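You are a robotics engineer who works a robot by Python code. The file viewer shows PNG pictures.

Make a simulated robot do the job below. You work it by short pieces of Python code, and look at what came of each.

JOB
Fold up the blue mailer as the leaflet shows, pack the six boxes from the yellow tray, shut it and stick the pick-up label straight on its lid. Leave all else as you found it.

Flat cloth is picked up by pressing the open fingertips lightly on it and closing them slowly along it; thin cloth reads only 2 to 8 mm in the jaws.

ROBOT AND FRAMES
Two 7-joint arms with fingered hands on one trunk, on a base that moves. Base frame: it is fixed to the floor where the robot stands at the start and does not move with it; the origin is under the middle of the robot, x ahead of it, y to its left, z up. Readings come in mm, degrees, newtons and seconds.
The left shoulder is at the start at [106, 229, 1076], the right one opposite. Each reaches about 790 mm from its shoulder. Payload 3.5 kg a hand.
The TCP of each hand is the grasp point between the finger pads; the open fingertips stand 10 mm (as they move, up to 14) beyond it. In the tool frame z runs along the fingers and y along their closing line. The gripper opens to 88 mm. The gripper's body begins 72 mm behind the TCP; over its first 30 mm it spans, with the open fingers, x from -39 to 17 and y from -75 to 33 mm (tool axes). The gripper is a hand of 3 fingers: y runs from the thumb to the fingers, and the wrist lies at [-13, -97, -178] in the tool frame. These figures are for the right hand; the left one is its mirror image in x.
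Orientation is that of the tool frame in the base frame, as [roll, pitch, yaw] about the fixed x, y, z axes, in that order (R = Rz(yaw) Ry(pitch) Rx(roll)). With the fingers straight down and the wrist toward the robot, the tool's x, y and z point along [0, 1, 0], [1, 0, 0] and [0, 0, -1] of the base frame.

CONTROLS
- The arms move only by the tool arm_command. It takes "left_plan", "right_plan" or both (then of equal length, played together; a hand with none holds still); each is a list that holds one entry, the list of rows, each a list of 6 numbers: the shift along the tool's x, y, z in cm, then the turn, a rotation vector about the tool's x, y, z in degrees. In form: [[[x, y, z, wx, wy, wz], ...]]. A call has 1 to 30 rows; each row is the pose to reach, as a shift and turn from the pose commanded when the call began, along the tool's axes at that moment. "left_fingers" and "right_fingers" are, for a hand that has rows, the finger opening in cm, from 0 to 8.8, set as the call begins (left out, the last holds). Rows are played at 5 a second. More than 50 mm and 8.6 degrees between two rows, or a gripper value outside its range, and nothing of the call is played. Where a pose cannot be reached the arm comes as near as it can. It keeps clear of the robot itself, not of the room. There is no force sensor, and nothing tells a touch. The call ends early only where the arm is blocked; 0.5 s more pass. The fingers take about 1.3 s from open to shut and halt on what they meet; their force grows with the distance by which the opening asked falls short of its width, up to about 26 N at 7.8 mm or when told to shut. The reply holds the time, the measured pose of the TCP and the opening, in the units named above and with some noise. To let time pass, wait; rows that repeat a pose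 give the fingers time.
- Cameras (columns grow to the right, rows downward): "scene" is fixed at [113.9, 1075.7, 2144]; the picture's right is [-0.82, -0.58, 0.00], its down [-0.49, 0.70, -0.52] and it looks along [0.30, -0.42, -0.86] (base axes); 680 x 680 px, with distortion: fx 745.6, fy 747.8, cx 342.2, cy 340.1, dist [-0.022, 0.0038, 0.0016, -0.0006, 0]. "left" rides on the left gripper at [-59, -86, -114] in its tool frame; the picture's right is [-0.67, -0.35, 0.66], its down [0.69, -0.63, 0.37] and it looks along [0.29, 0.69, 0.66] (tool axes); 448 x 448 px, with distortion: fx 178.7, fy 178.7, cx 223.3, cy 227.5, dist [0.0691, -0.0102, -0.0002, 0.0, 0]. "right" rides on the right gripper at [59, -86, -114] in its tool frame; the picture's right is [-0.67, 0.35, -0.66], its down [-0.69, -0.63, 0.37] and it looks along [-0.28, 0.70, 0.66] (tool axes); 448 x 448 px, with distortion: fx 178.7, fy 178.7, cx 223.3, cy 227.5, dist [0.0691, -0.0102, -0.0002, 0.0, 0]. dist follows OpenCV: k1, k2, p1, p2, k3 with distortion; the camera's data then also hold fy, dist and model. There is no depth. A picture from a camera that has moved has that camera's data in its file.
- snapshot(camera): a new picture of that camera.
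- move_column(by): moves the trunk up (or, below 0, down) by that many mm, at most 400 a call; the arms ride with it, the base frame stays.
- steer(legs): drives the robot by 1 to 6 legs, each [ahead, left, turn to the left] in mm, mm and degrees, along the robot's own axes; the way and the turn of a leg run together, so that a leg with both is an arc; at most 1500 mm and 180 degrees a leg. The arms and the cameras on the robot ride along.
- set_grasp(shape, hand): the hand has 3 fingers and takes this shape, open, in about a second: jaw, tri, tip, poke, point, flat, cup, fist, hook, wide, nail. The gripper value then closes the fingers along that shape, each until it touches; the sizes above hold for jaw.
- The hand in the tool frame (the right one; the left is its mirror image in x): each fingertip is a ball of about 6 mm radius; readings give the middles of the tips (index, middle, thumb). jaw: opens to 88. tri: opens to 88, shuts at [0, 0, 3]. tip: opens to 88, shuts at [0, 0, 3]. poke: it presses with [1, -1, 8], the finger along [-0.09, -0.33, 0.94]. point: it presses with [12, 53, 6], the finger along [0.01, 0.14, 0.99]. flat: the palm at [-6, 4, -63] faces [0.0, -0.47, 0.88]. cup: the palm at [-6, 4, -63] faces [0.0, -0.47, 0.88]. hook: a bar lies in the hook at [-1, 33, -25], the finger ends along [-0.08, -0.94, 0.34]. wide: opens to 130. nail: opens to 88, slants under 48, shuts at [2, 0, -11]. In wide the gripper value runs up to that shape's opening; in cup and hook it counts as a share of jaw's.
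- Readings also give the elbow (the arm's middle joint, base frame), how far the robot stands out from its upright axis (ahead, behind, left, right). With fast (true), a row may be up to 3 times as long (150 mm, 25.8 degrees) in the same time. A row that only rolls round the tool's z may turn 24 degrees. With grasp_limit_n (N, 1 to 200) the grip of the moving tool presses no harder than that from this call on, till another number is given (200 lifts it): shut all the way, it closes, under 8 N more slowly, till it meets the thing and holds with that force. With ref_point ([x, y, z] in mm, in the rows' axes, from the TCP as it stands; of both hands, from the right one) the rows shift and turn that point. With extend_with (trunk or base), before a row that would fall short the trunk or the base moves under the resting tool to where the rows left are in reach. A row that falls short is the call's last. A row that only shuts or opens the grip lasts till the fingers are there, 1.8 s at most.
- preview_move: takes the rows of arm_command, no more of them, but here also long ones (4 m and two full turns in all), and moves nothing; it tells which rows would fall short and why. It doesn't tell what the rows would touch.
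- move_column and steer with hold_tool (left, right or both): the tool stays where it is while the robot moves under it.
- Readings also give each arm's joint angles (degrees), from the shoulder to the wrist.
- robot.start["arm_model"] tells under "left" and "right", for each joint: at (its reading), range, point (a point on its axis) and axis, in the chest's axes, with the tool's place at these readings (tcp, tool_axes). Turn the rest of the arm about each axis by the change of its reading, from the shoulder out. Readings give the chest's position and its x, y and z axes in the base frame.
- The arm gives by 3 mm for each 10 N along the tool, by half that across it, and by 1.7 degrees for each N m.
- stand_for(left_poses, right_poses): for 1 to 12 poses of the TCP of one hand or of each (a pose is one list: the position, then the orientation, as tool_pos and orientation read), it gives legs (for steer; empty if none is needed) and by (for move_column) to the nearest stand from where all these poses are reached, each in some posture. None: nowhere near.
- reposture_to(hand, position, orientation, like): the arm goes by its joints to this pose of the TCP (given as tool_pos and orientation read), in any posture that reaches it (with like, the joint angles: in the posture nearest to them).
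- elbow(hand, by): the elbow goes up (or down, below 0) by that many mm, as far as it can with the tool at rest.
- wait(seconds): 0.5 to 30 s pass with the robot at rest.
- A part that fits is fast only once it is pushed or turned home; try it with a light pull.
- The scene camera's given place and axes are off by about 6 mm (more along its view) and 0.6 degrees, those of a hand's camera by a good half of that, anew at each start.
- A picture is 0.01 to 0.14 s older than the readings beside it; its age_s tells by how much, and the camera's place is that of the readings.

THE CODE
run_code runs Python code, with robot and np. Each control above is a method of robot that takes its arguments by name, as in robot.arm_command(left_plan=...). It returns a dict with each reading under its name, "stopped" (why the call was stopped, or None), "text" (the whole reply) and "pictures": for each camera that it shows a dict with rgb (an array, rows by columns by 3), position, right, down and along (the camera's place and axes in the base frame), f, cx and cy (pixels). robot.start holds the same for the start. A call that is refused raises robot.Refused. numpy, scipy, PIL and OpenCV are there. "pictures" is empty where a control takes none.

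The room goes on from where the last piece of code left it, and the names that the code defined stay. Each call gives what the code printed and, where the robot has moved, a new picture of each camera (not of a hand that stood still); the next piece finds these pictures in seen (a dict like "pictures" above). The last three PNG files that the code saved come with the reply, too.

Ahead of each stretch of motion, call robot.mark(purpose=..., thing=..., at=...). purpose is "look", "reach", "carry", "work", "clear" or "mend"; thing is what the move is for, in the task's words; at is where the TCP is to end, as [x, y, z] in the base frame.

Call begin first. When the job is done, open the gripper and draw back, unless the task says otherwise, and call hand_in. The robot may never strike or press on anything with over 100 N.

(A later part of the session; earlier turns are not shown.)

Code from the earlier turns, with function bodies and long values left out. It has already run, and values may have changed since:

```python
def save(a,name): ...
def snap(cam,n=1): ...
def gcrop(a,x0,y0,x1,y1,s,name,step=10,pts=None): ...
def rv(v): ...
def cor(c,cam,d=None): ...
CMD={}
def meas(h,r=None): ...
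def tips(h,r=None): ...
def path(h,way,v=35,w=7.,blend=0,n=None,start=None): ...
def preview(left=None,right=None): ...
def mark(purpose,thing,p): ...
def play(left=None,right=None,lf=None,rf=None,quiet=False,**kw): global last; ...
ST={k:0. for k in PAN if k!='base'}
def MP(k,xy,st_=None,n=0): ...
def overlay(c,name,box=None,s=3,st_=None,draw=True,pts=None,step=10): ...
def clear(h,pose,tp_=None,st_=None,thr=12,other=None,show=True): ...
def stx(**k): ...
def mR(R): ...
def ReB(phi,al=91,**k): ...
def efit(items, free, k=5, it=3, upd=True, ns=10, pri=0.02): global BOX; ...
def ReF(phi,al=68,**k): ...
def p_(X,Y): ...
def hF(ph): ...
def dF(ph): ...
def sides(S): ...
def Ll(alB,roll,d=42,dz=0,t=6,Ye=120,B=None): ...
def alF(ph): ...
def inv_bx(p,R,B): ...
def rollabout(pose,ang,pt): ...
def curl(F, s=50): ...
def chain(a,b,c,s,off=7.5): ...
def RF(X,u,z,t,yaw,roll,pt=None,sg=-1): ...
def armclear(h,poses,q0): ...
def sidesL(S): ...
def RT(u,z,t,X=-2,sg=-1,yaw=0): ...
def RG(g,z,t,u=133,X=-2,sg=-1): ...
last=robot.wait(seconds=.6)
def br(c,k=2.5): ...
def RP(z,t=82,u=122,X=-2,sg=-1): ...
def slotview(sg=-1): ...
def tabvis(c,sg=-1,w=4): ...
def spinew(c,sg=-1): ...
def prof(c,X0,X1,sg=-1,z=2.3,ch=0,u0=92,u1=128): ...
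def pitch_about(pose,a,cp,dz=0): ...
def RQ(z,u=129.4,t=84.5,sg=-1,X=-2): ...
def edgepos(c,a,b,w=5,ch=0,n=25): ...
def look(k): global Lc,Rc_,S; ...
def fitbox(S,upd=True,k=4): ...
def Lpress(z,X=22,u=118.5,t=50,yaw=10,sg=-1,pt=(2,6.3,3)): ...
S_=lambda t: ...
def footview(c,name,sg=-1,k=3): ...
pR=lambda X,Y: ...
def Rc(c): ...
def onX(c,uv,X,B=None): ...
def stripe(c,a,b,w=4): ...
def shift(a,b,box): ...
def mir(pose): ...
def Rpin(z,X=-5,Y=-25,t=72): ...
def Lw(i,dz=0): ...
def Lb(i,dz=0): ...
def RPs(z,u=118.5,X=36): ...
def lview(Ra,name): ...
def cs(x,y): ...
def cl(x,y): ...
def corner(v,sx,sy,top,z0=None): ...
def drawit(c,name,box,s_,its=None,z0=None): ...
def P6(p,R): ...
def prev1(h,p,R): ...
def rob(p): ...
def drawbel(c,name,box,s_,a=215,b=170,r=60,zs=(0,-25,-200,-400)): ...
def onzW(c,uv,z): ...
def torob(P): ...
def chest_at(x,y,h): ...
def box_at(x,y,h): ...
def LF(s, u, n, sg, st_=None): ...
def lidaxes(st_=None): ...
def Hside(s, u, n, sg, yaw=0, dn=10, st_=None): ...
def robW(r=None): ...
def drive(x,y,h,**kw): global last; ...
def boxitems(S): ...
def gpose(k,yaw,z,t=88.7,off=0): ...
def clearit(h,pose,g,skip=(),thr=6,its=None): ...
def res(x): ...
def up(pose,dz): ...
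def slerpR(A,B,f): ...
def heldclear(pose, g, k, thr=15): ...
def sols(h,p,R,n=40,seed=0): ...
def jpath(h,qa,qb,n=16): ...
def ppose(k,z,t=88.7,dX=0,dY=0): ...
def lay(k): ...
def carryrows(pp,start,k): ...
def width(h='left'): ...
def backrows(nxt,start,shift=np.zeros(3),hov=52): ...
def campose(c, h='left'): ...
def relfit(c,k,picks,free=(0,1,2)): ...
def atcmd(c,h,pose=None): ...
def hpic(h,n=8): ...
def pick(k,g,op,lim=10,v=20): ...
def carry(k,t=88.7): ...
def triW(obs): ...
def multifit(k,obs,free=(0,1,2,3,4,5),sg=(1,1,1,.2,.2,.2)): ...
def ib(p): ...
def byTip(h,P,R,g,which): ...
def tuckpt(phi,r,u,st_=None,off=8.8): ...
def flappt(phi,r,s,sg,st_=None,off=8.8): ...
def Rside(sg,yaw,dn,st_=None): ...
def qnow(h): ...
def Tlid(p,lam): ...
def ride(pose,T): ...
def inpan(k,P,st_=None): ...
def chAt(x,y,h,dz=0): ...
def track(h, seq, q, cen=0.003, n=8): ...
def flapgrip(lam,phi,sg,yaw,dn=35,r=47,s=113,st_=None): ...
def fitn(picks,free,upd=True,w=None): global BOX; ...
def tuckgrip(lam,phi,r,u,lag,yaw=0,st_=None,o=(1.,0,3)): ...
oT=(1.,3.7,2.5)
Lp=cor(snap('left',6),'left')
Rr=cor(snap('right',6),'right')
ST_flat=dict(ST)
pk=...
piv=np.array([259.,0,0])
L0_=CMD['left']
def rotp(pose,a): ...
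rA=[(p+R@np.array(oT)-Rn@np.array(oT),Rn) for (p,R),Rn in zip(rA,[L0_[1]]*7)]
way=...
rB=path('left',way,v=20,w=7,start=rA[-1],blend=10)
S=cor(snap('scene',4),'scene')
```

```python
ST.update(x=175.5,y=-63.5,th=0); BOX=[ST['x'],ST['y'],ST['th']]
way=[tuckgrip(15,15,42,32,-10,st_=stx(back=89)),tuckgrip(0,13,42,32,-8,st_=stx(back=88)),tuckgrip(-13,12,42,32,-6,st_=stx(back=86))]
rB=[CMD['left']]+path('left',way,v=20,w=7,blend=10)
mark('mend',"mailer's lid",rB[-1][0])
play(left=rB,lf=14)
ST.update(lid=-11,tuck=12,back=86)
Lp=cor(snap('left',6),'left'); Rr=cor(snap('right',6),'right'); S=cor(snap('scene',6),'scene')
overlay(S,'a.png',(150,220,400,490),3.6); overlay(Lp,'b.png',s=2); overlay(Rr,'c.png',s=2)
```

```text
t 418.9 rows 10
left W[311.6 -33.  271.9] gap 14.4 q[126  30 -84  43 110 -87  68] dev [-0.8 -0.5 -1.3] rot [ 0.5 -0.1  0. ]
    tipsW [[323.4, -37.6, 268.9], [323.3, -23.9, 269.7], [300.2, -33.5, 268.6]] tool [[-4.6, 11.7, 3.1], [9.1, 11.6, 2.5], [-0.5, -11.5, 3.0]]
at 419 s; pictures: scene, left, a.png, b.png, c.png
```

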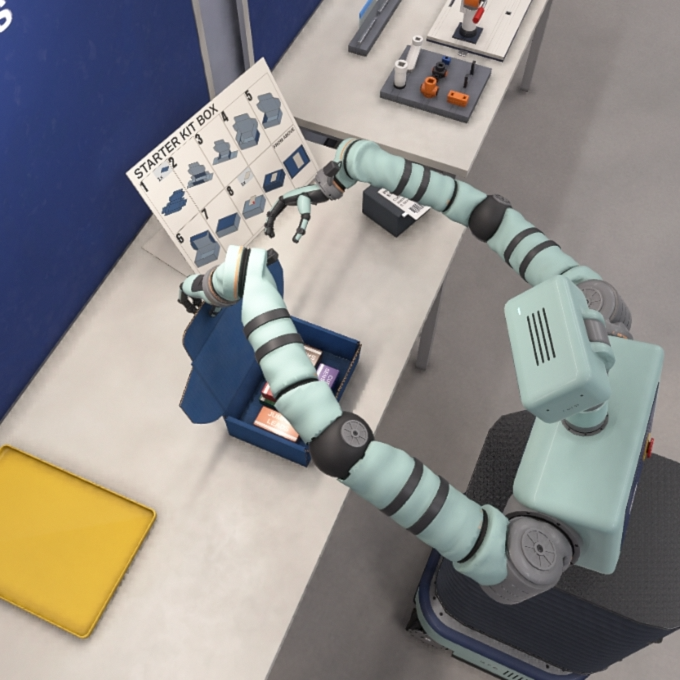

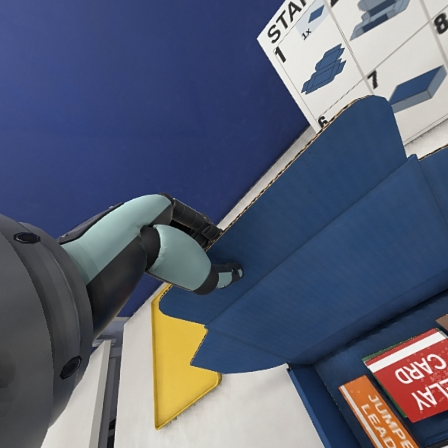

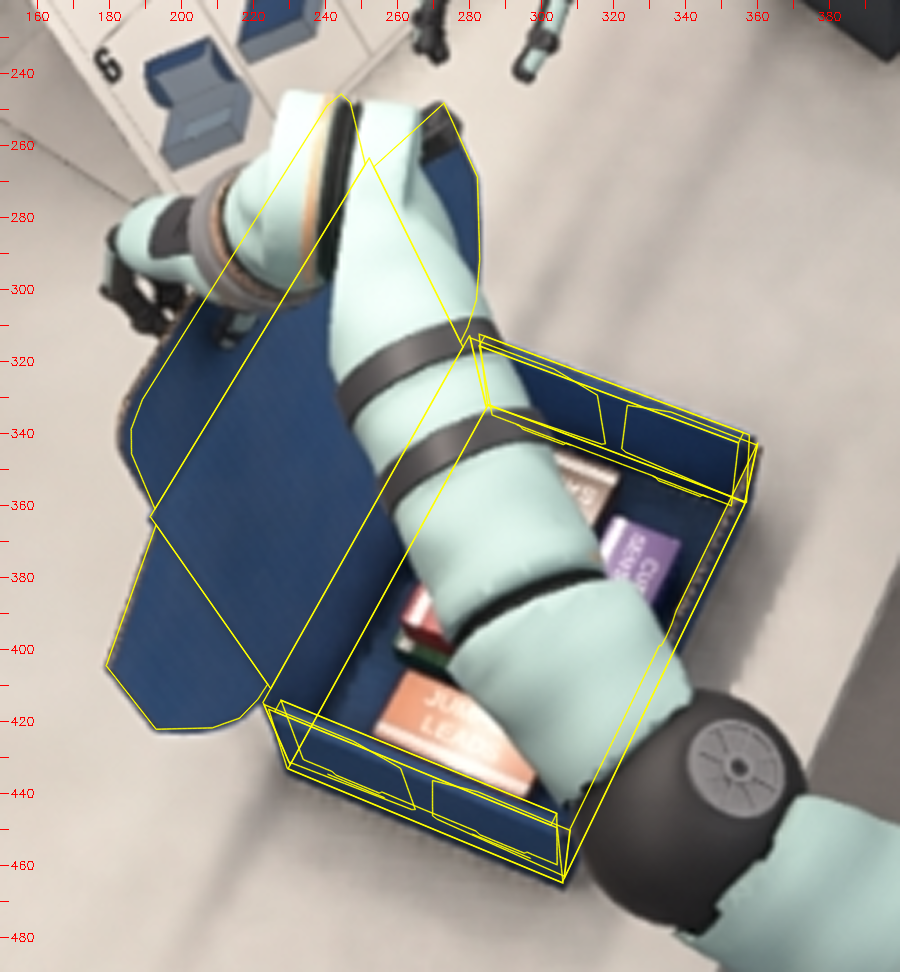

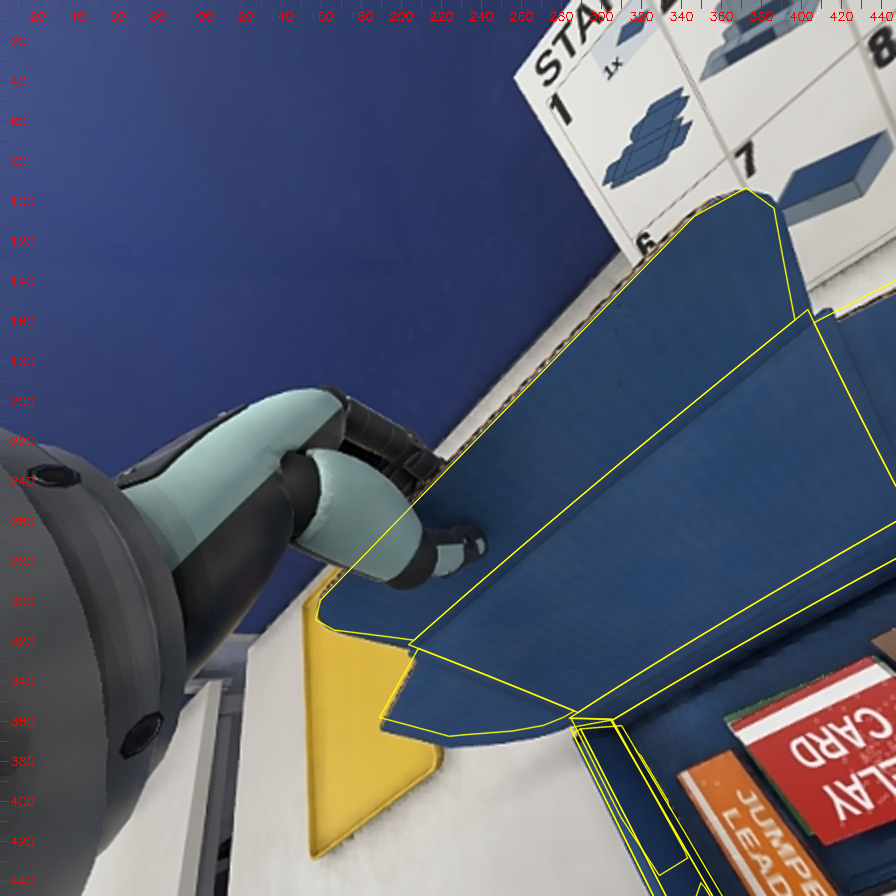

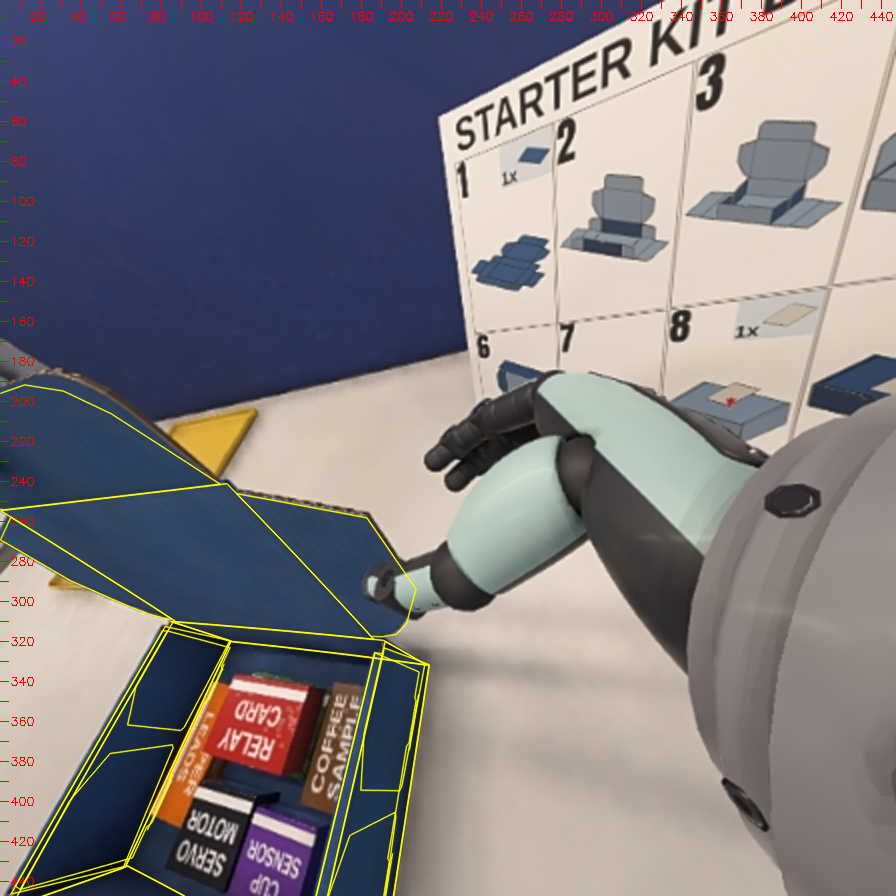

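```python
s86=stx(back=86)
print(inpan('tuck',tips('left'),stx(lid=-11.5,tuck=8)).round(1)-[316,0,0])
oT=(1.,1.5,2.5)
seq=[(-12.5,9,-14,86),(-13,14,-22,86),(-13.5,22,-22,86.5),(-14.5,32,-18,87),(-15.5,42,-12,87.5),(-16.5,52,-6,88)]
rF=[tuckgrip(l,p,41.5,32,lag,st_=stx(back=b),o=oT) for l,p,lag,b in seq]
print(CMD['left'][0].round(1),[b[0].round(1).tolist() for b in rF])
rF=path('left',rF,v=7,w=6.5); print(len(rF))
assert 'every row' in preview(left=rF)
mark('work',"tuck of the mailer's lid",rF[-1][0])
play(left=[CMD['left']],lf=0,grasp_limit_n=24)
play(left=rF)
ST.update(lid=-16.5,tuck=52,back=88)
Lp=cor(snap('left',6),'left'); Rr=cor(snap('right',6),'right'); S=cor(snap('scene',6),'scene')
overlay(S,'a.png',(150,220,400,490),3.6); overlay(Lp,'b.png',s=2); overlay(Rr,'c.png',s=2)
```

```text
[[ 41.5  25.9 -13.2]
 [ 42.2  39.6 -13. ]
 [ 38.2  30.    9.7]]
[312.5 -32.5 273.2] [[311.2, -32.5, 272.2], [308.8, -32.5, 271.7], [302.1, -32.5, 271.3], [295.9, -32.5, 269.5], [290.0, -32.5, 266.7], [284.6, -32.5, 262.8]]
9
every row is in reach
t 420.4 rows 1
left W[311.8 -32.7 271.6] gap 2.9 q[126  30 -84  43 110 -87  68] dev [-0.7 -0.2 -1.6] rot [ 0.5 -0.1  0. ]
    tipsW [[313.4, -37.3, 270.1], [315.0, -25.7, 269.9], [304.1, -34.3, 270.3]] tool [[-4.6, 1.6, 1.4], [7.0, 3.2, 1.8], [-1.6, -7.7, 1.1]]
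t 422.6 rows 9
left W[281.3 -33.8 270.2] gap 2.2 q[127  47 -98  95  57 -79 122] dev [-3.3 -1.3  7.4] rot [ 0.1 -0.5  0.3]
    tipsW [[286.2, -38.9, 270.7], [287.0, -24.3, 270.9], [278.1, -33.7, 267.7]] tool [[-5.2, 4.1, 2.7], [9.4, 4.9, 3.2], [0.1, -4.0, -0.1]]
at 423 s; pictures: scene, left, a.png, b.png, c.png
```

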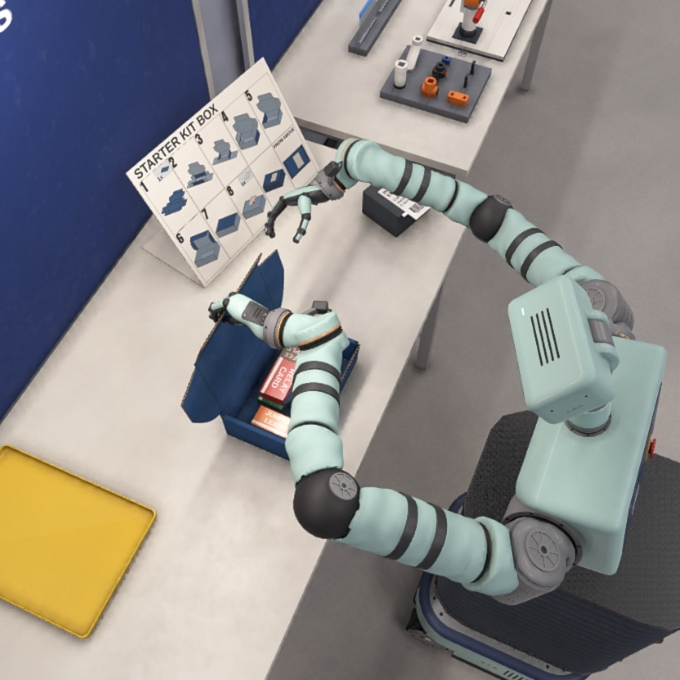

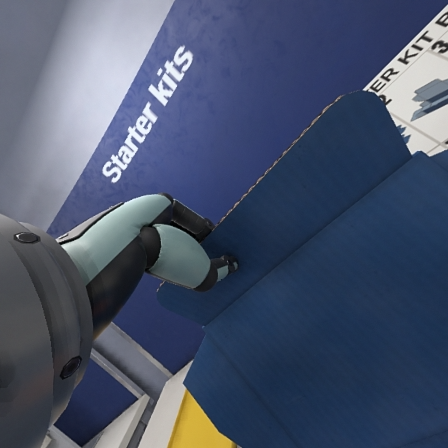

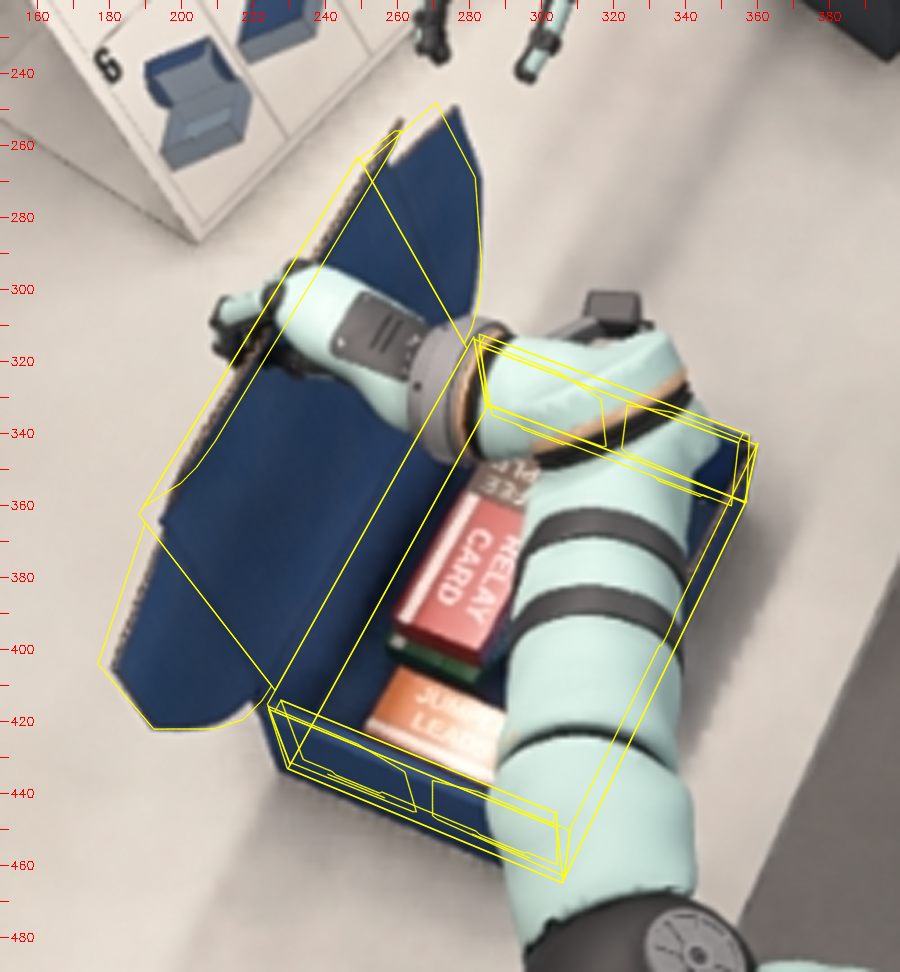

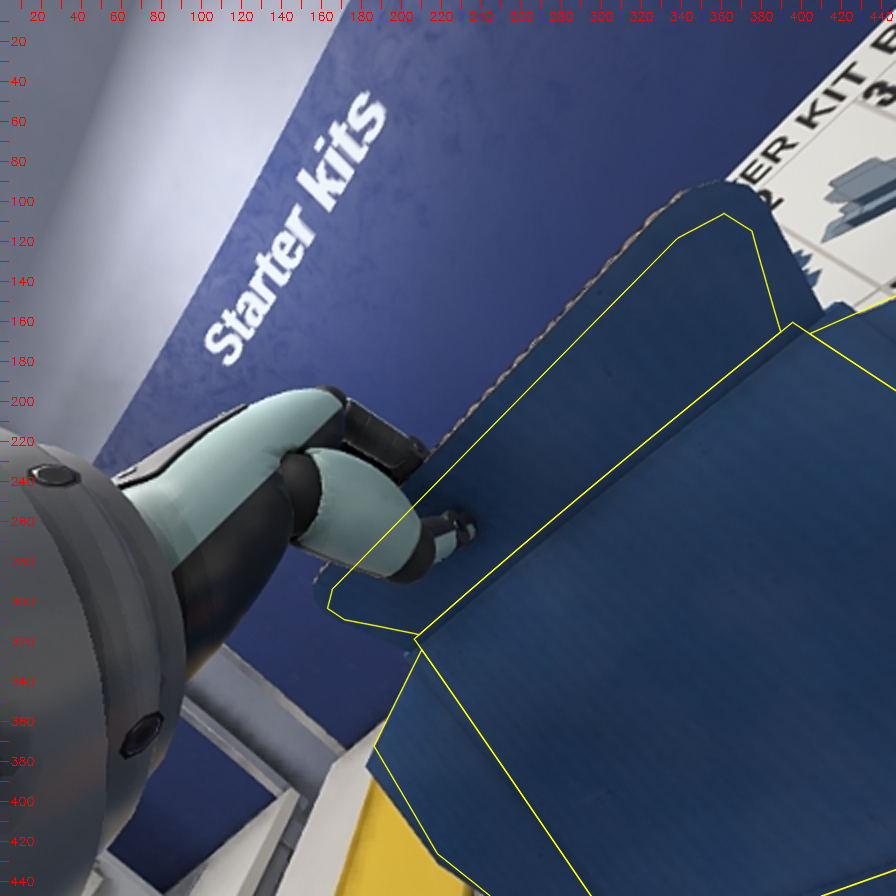

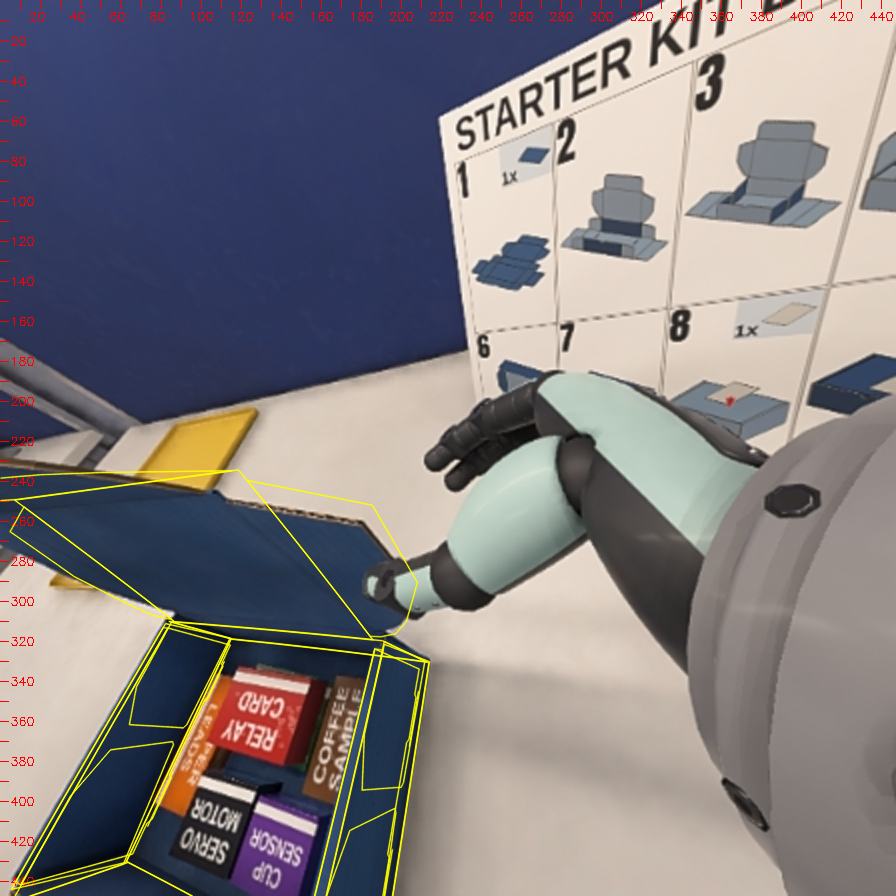

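```python
save(gcrop(br(Lp,1.8)['rgb'],140,270,300,448,5.5,'a.png'),'a.png')
save(gcrop(br(Lp,1.8)['rgb'],310,70,448,200,7,'b.png'),'b.png')
save(gcrop(br(Rr,1.6)['rgb'],0,215,230,345,4.5,'c.png'),'c.png')
```

```text
at 423 s; pictures: a.png, b.png, c.png
```

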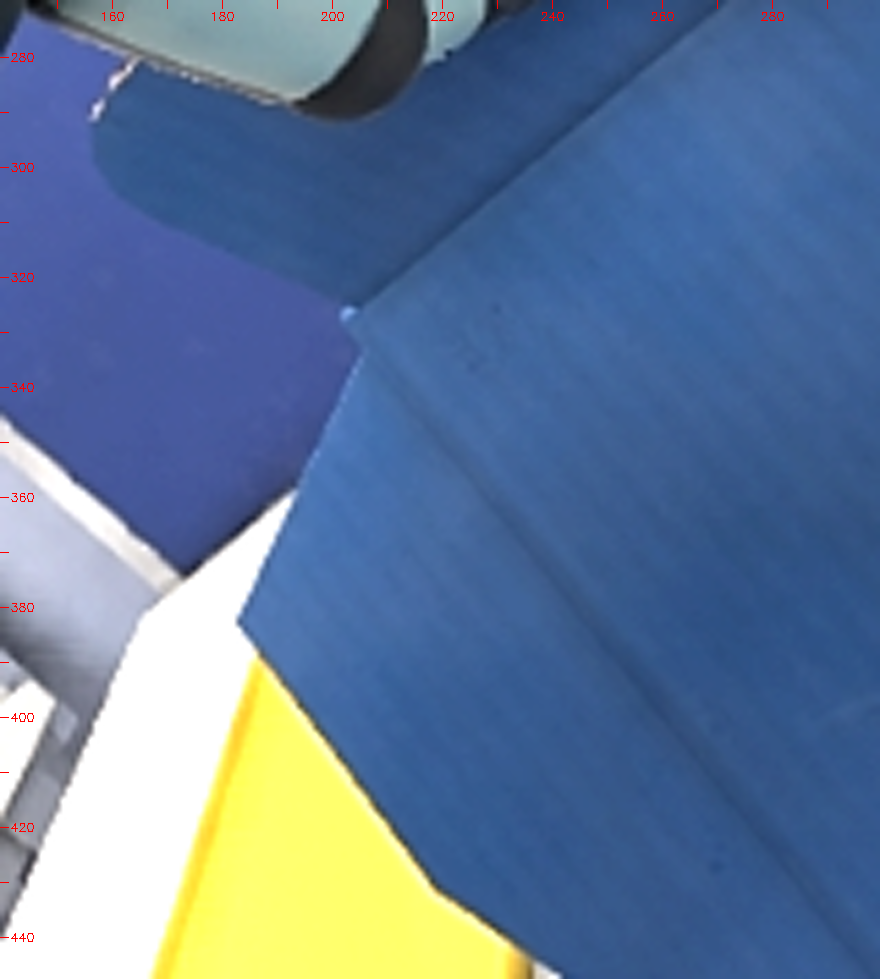

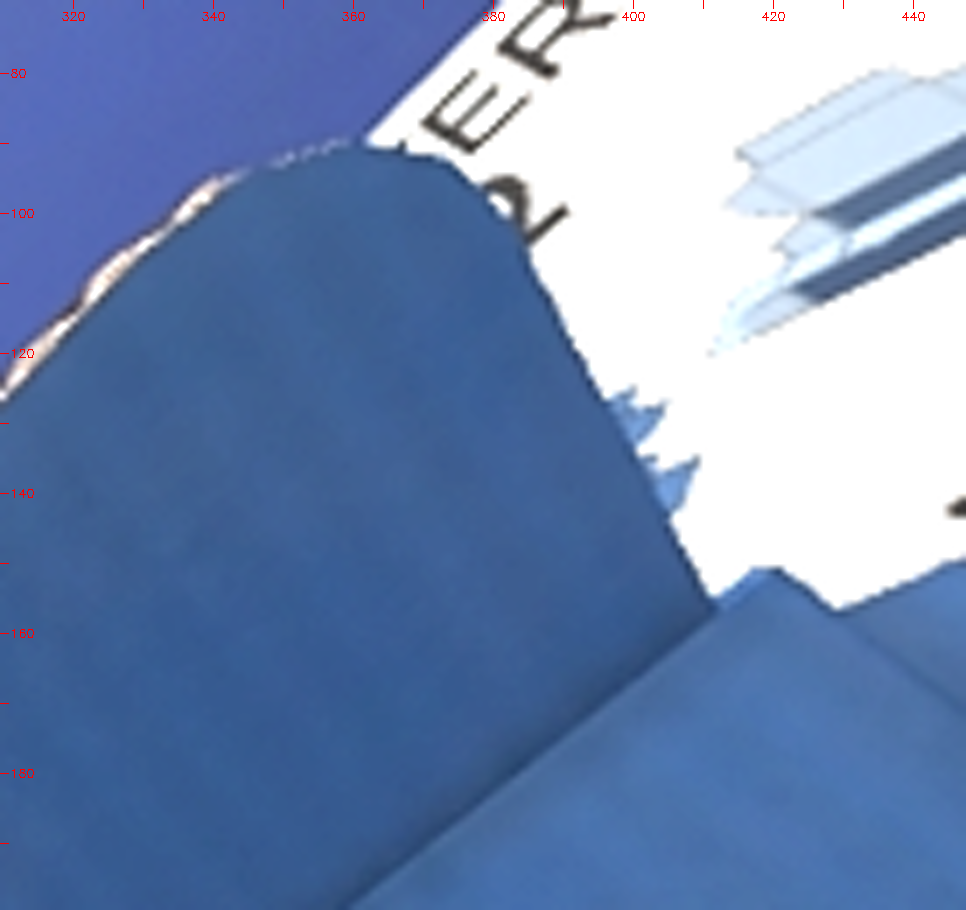

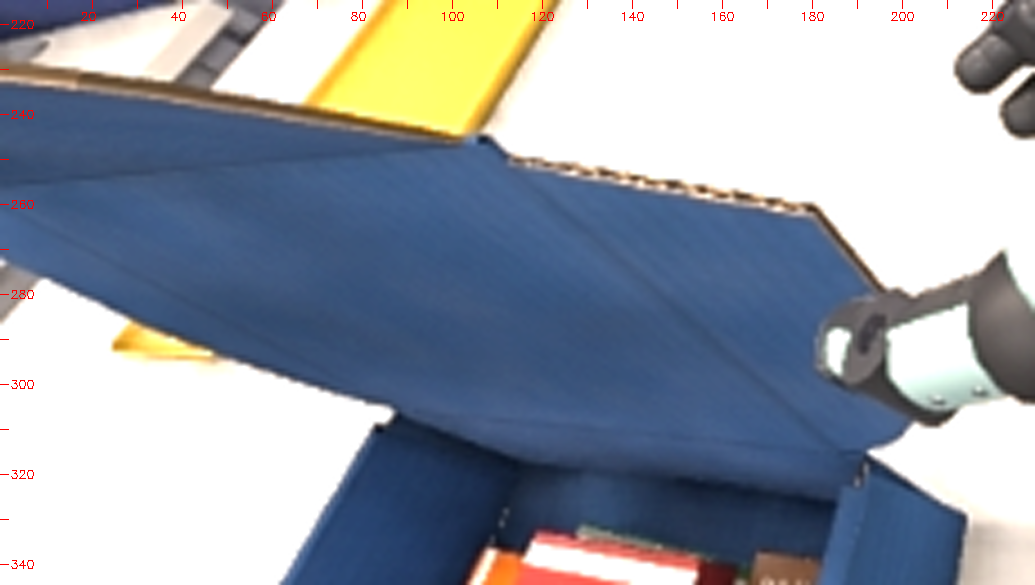

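```python
ST_flat=dict(ST)
pk=[(S,'base',(81.5,125),-1.5,(228.5,434)),(S,'dL',(286,180),0,(180.5,406)),(S,'dL',(226,180),0,(192,422)),(S,'dR',(286,-180),0,(276,249.5)),
(Lp,'lid',(316,109.5),1.5,(204.5,326.3)),(Lp,'lid',(309,114),1.5,(205.5,333)),(Lp,'dL',(286,180),1.5,(183,382.7)),(Lp,'dL',(226,180),1.5,(218.5,431)),(Lp,'lid',(316,-109.5),1.5,(411.7,156.3)),(Lp,'lid',(309,-114),1.5,(429.5,156.7)),(Lp,'tuck',(385,-91),1.5,(343,95.5)),(Lp,'tuck',(385,91),1.5,(157,292)),
(Rr,'lid',(316,-109.5),1.5,(103,246.5)),(Rr,'lid',(309,-114),1.5,(112,251)),(Rr,'dR',(286,-180),1.5,(179.5,262)),(Rr,'lid',(156.5,-116),1.5,(188,315.5)),(Rr,'base',(80,116.5),1.5,(114,316.5)),(Rr,'base',(81.5,-125),-1.5,(214,329.5)),(Rr,'base',(-80,116.5),1.5,(62,428))]
fitn(pk,['x','y','z','th','pitch','lid','tuck','back'])
for c_ in [(81.5,125),(81.5,-125),(-81.5,125),(-81.5,-125)]: print(c_,MP('base',c_).round(1))
for nm,k,c_ in [('hinge','lid',(156.5,0)),('crease','lid',(316,0)),('tip','tuck',(385,0))]: print(nm,MP(k,c_).round(1))
print(inpan('tuck',tips('left')).round(1)-[316,0,0]); clear('left',meas('left'))
overlay(Lp,'b.png',s=2); overlay(Rr,'c.png',s=2)
print(last['left_tool_pos'],robot.wait.__doc__ if hasattr(robot.wait,'__doc__') else '')
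```

```text
{'x': 179.0, 'y': -65.4, 'z': 15.3, 'th': -0.4, 'pitch': -3.9, 'lid': -4.1, 'tuck': 35.4, 'back': 88.6} [[0.1, -3.0], [3.7, -2.3], [2.9, -1.1], [2.1, -1.5], [-0.6, -0.7], [0.2, 0.3], [-1.2, -0.6], [0.3, -1.0], [-0.7, -0.5], [-2.1, 0.4], [-0.9, 2.1], [-1.9, 1.9], [0.5, 3.1], [0.5, 2.8], [2.0, 3.5], [1.9, 0.4], [5.0, 1.5], [2.2, 0.1], [0.0, 0.1]]
(81.5, 125) [260.7  59.1  -1.5]
(81.5, -125) [ 259.1 -190.9   -1.4]
(-81.5, 125) [98.1 60.2  9.6]
(-81.5, -125) [  96.5 -189.8    9.7]
hinge [266.9 -65.9  73.2]
crease [293.  -66.  230.5]
tip [262.8 -65.8 292.6]
[[ 39.2  27.  -11.3]
 [ 39.   41.6 -12. ]
 [ 40.   32.2  -2.7]]
    thb-tuck -6, thbT-tuck -5, idxT-tuck 4, midT-tuck 5, idx-tuck 6, mid-tuck 7
[673.0, 621.7, 1069.8] None
at 423 s; pictures: b.png, c.png
```

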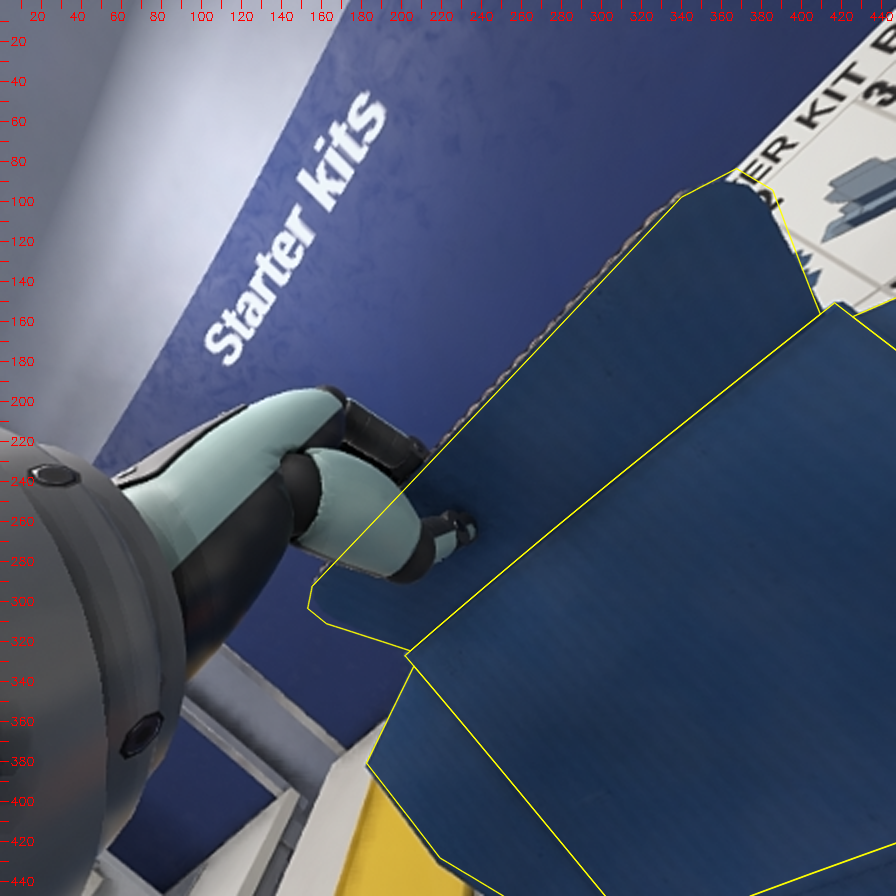

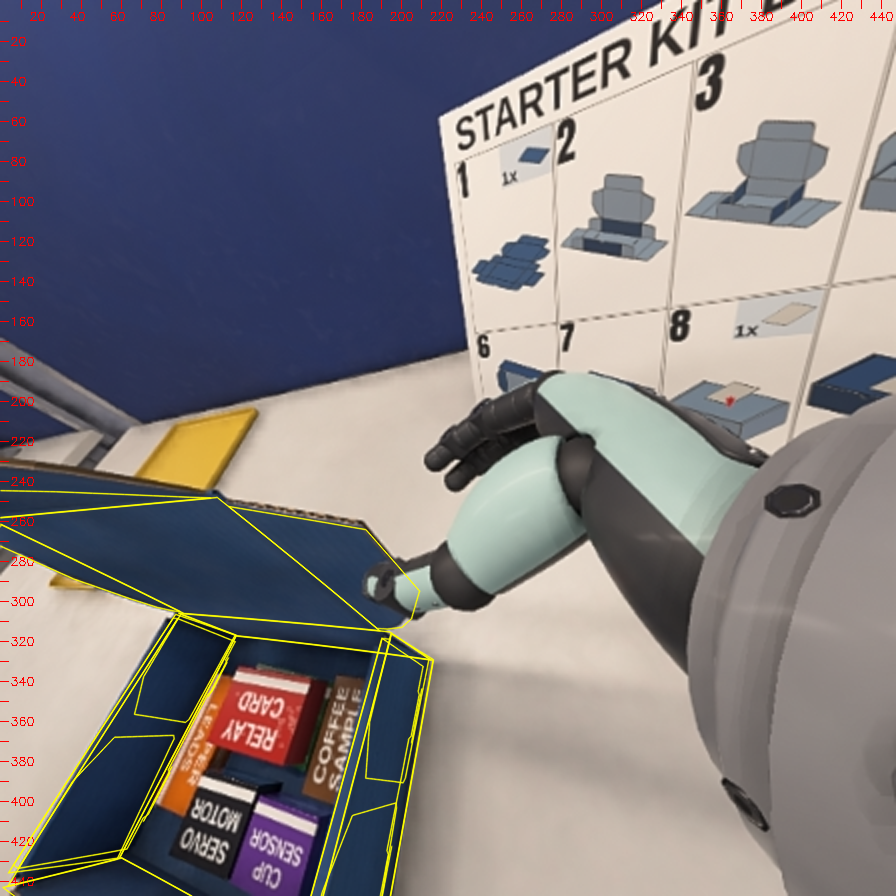

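```python
ST.update(ST_flat); ST.update(x=177,y=-64.3,th=-0.2,pitch=0,z=0,back=89); BOX=[ST['x'],ST['y'],ST['th']]
oT=(1.,0.5,2.5)
seq=[(-16,42,-14),(-21,40,-14),(-23,48,-10),(-24.5,58,-6),(-26,68,-2),(-27,78,2)]
rF=[tuckgrip(l,p,40,32,lag,o=oT) for l,p,lag in seq]
print(CMD['left'][0].round(1),[b[0].round(1).tolist() for b in rF])
rF=path('left',rF,v=7,w=6.5,blend=4); print(len(rF))
clear('right',CMD['right'],st_=stx(lid=-27,tuck=70),thr=25)
assert 'every row' in preview(left=rF)
mark('work',"tuck of the mailer's lid",rF[-1][0])
play(left=rF)
ST.update(lid=-26,tuck=70)
Lp=cor(snap('left',6),'left'); Rr=cor(snap('right',6),'right'); S=cor(snap('scene',6),'scene')
overlay(S,'a.png',(150,220,400,490),3.6); overlay(Lp,'b.png',s=2); overlay(Rr,'c.png',s=2)
```

```text
[284.6 -32.5 262.8] [[287.7, -33.7, 266.4], [305.6, -33.7, 263.8], [306.7, -33.8, 260.0], [305.1, -33.7, 255.3], [304.0, -33.7, 249.8], [302.0, -33.7, 243.8]]
8
    idxT-dR 23
every row is in reach
t 424.6 rows 8
left W[298.3 -33.1 248.7] gap 1.7 q[ 122   45 -100   95   43  -82  131] dev [-3.7  0.6  4.8] rot [ 0.1 -0.6  0.1]
    tipsW [[304.0, -37.9, 250.2], [303.7, -25.0, 250.6], [296.1, -34.0, 245.6]] tool [[-4.8, 5.0, 3.3], [8.1, 5.0, 2.8], [-0.9, -3.7, 0.4]]
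at 425 s; pictures: scene, left, a.png, b.png, c.png
```

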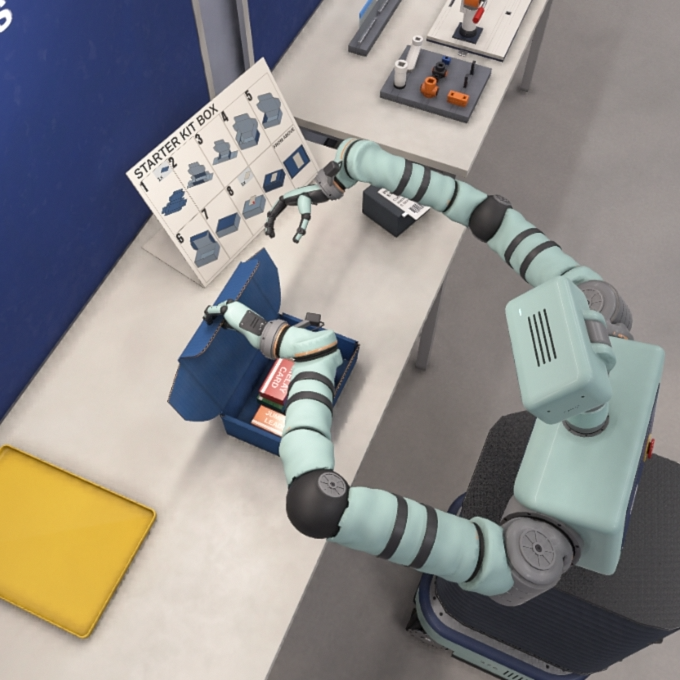

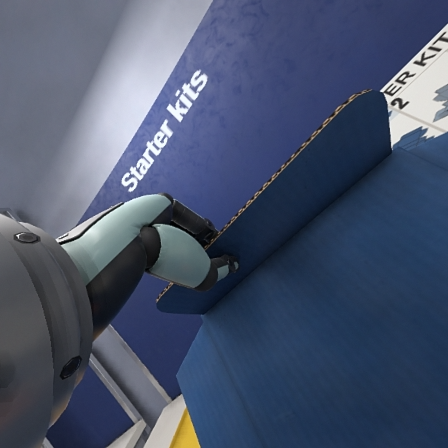

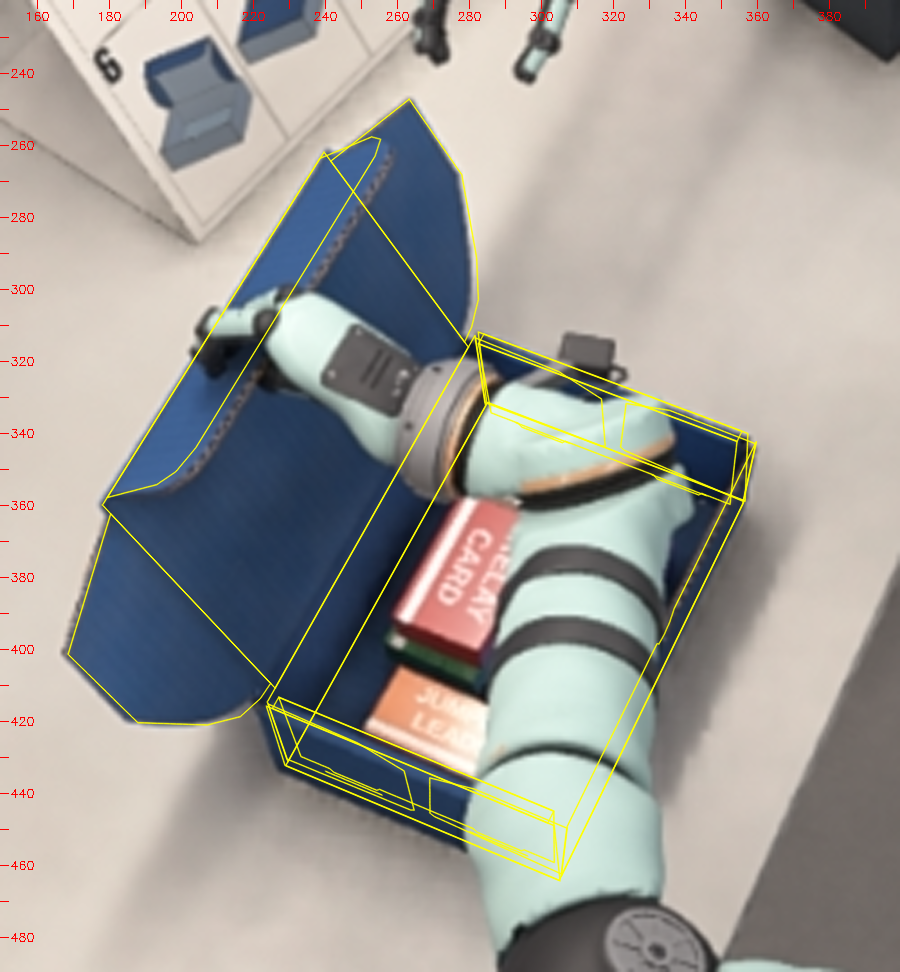

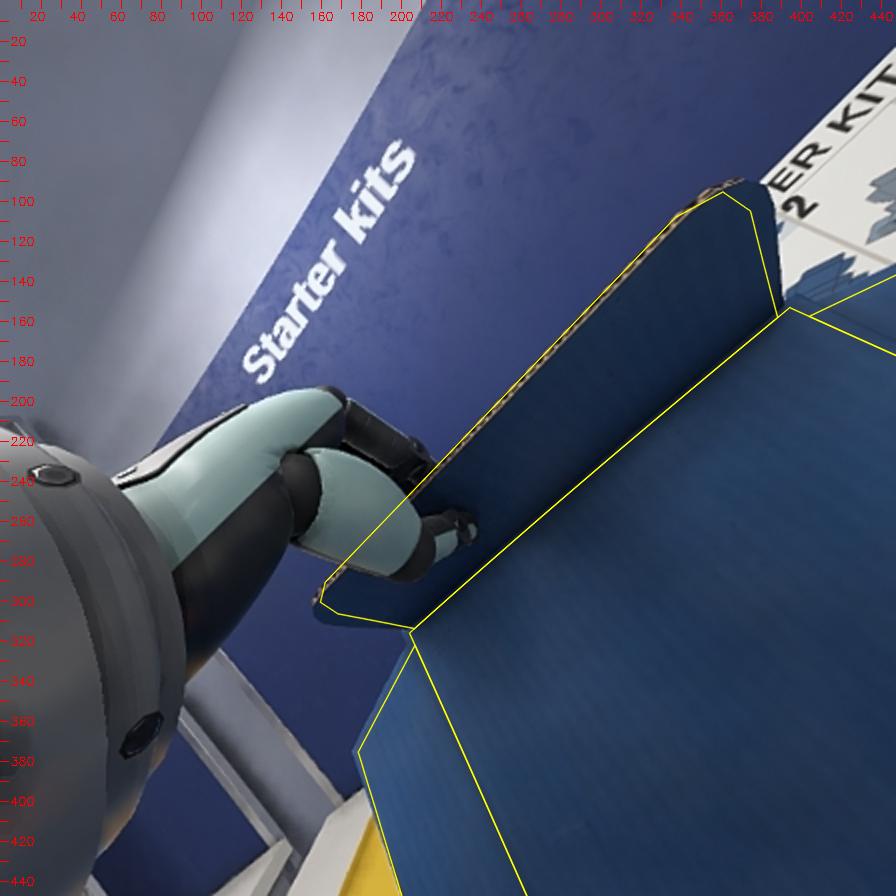

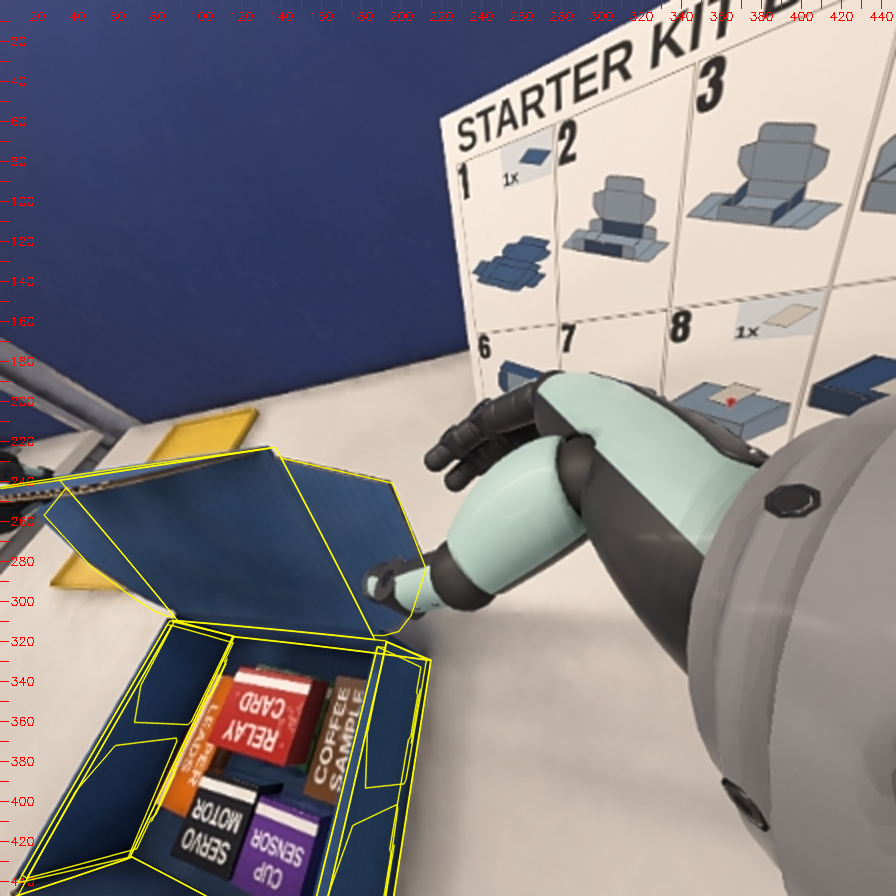

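```python
seq=[(-28,88,5),(-28.5,98,9),(-28.5,108,13),(-28,118,17),(-27,127,21)]
rF=[tuckgrip(l,p,39,32,lag,o=oT) for l,p,lag in seq]
print(CMD['left'][0].round(1),[b[0].round(1).tolist() for b in rF])
rF=path('left',rF,v=7,w=6.5); print(len(rF))
clear('left',rF[-1],3,st_=stx(lid=-27,tuck=122),thr=25)
assert 'every row' in preview(left=rF)
mark('work',"tuck of the mailer's lid",rF[-1][0])
play(left=rF)
ST.update(lid=-26,tuck=118)
Lp=cor(snap('left',6),'left'); Rr=cor(snap('right',6),'right'); S=cor(snap('scene',6),'scene')
overlay(S,'a.png',(150,220,400,490),3.6); overlay(Lp,'b.png',s=2); overlay(Rr,'c.png',s=2)
```

```text
[302.  -33.7 243.8] [[301.5, -33.7, 236.6], [299.8, -33.7, 229.9], [297.8, -33.7, 223.2], [295.7, -33.7, 216.5], [293.7, -33.7, 210.7]]
7
    idxT-tuck -4, midT-tuck -4, mid-tuck -0, idx-tuck -0, thbT-tuck 4, thb-tuck 5, thbT-lid 22, thb-lid 24
every row is in reach
t 426.4 rows 7
left W[292.1 -34.3 216.1] gap 2.0 q[ 104   39  -99   92    8 -107  153] dev [-1.6 -0.6  5.3] rot [ 0.2 -1.1  0. ]
    tipsW [[296.3, -39.1, 220.3], [297.2, -29.2, 222.6], [292.5, -34.7, 210.2]] tool [[-4.8, 5.0, 3.3], [5.1, 7.4, 3.8], [-0.5, -5.7, 1.5]]
at 426 s; pictures: scene, left, a.png, b.png, c.png
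```

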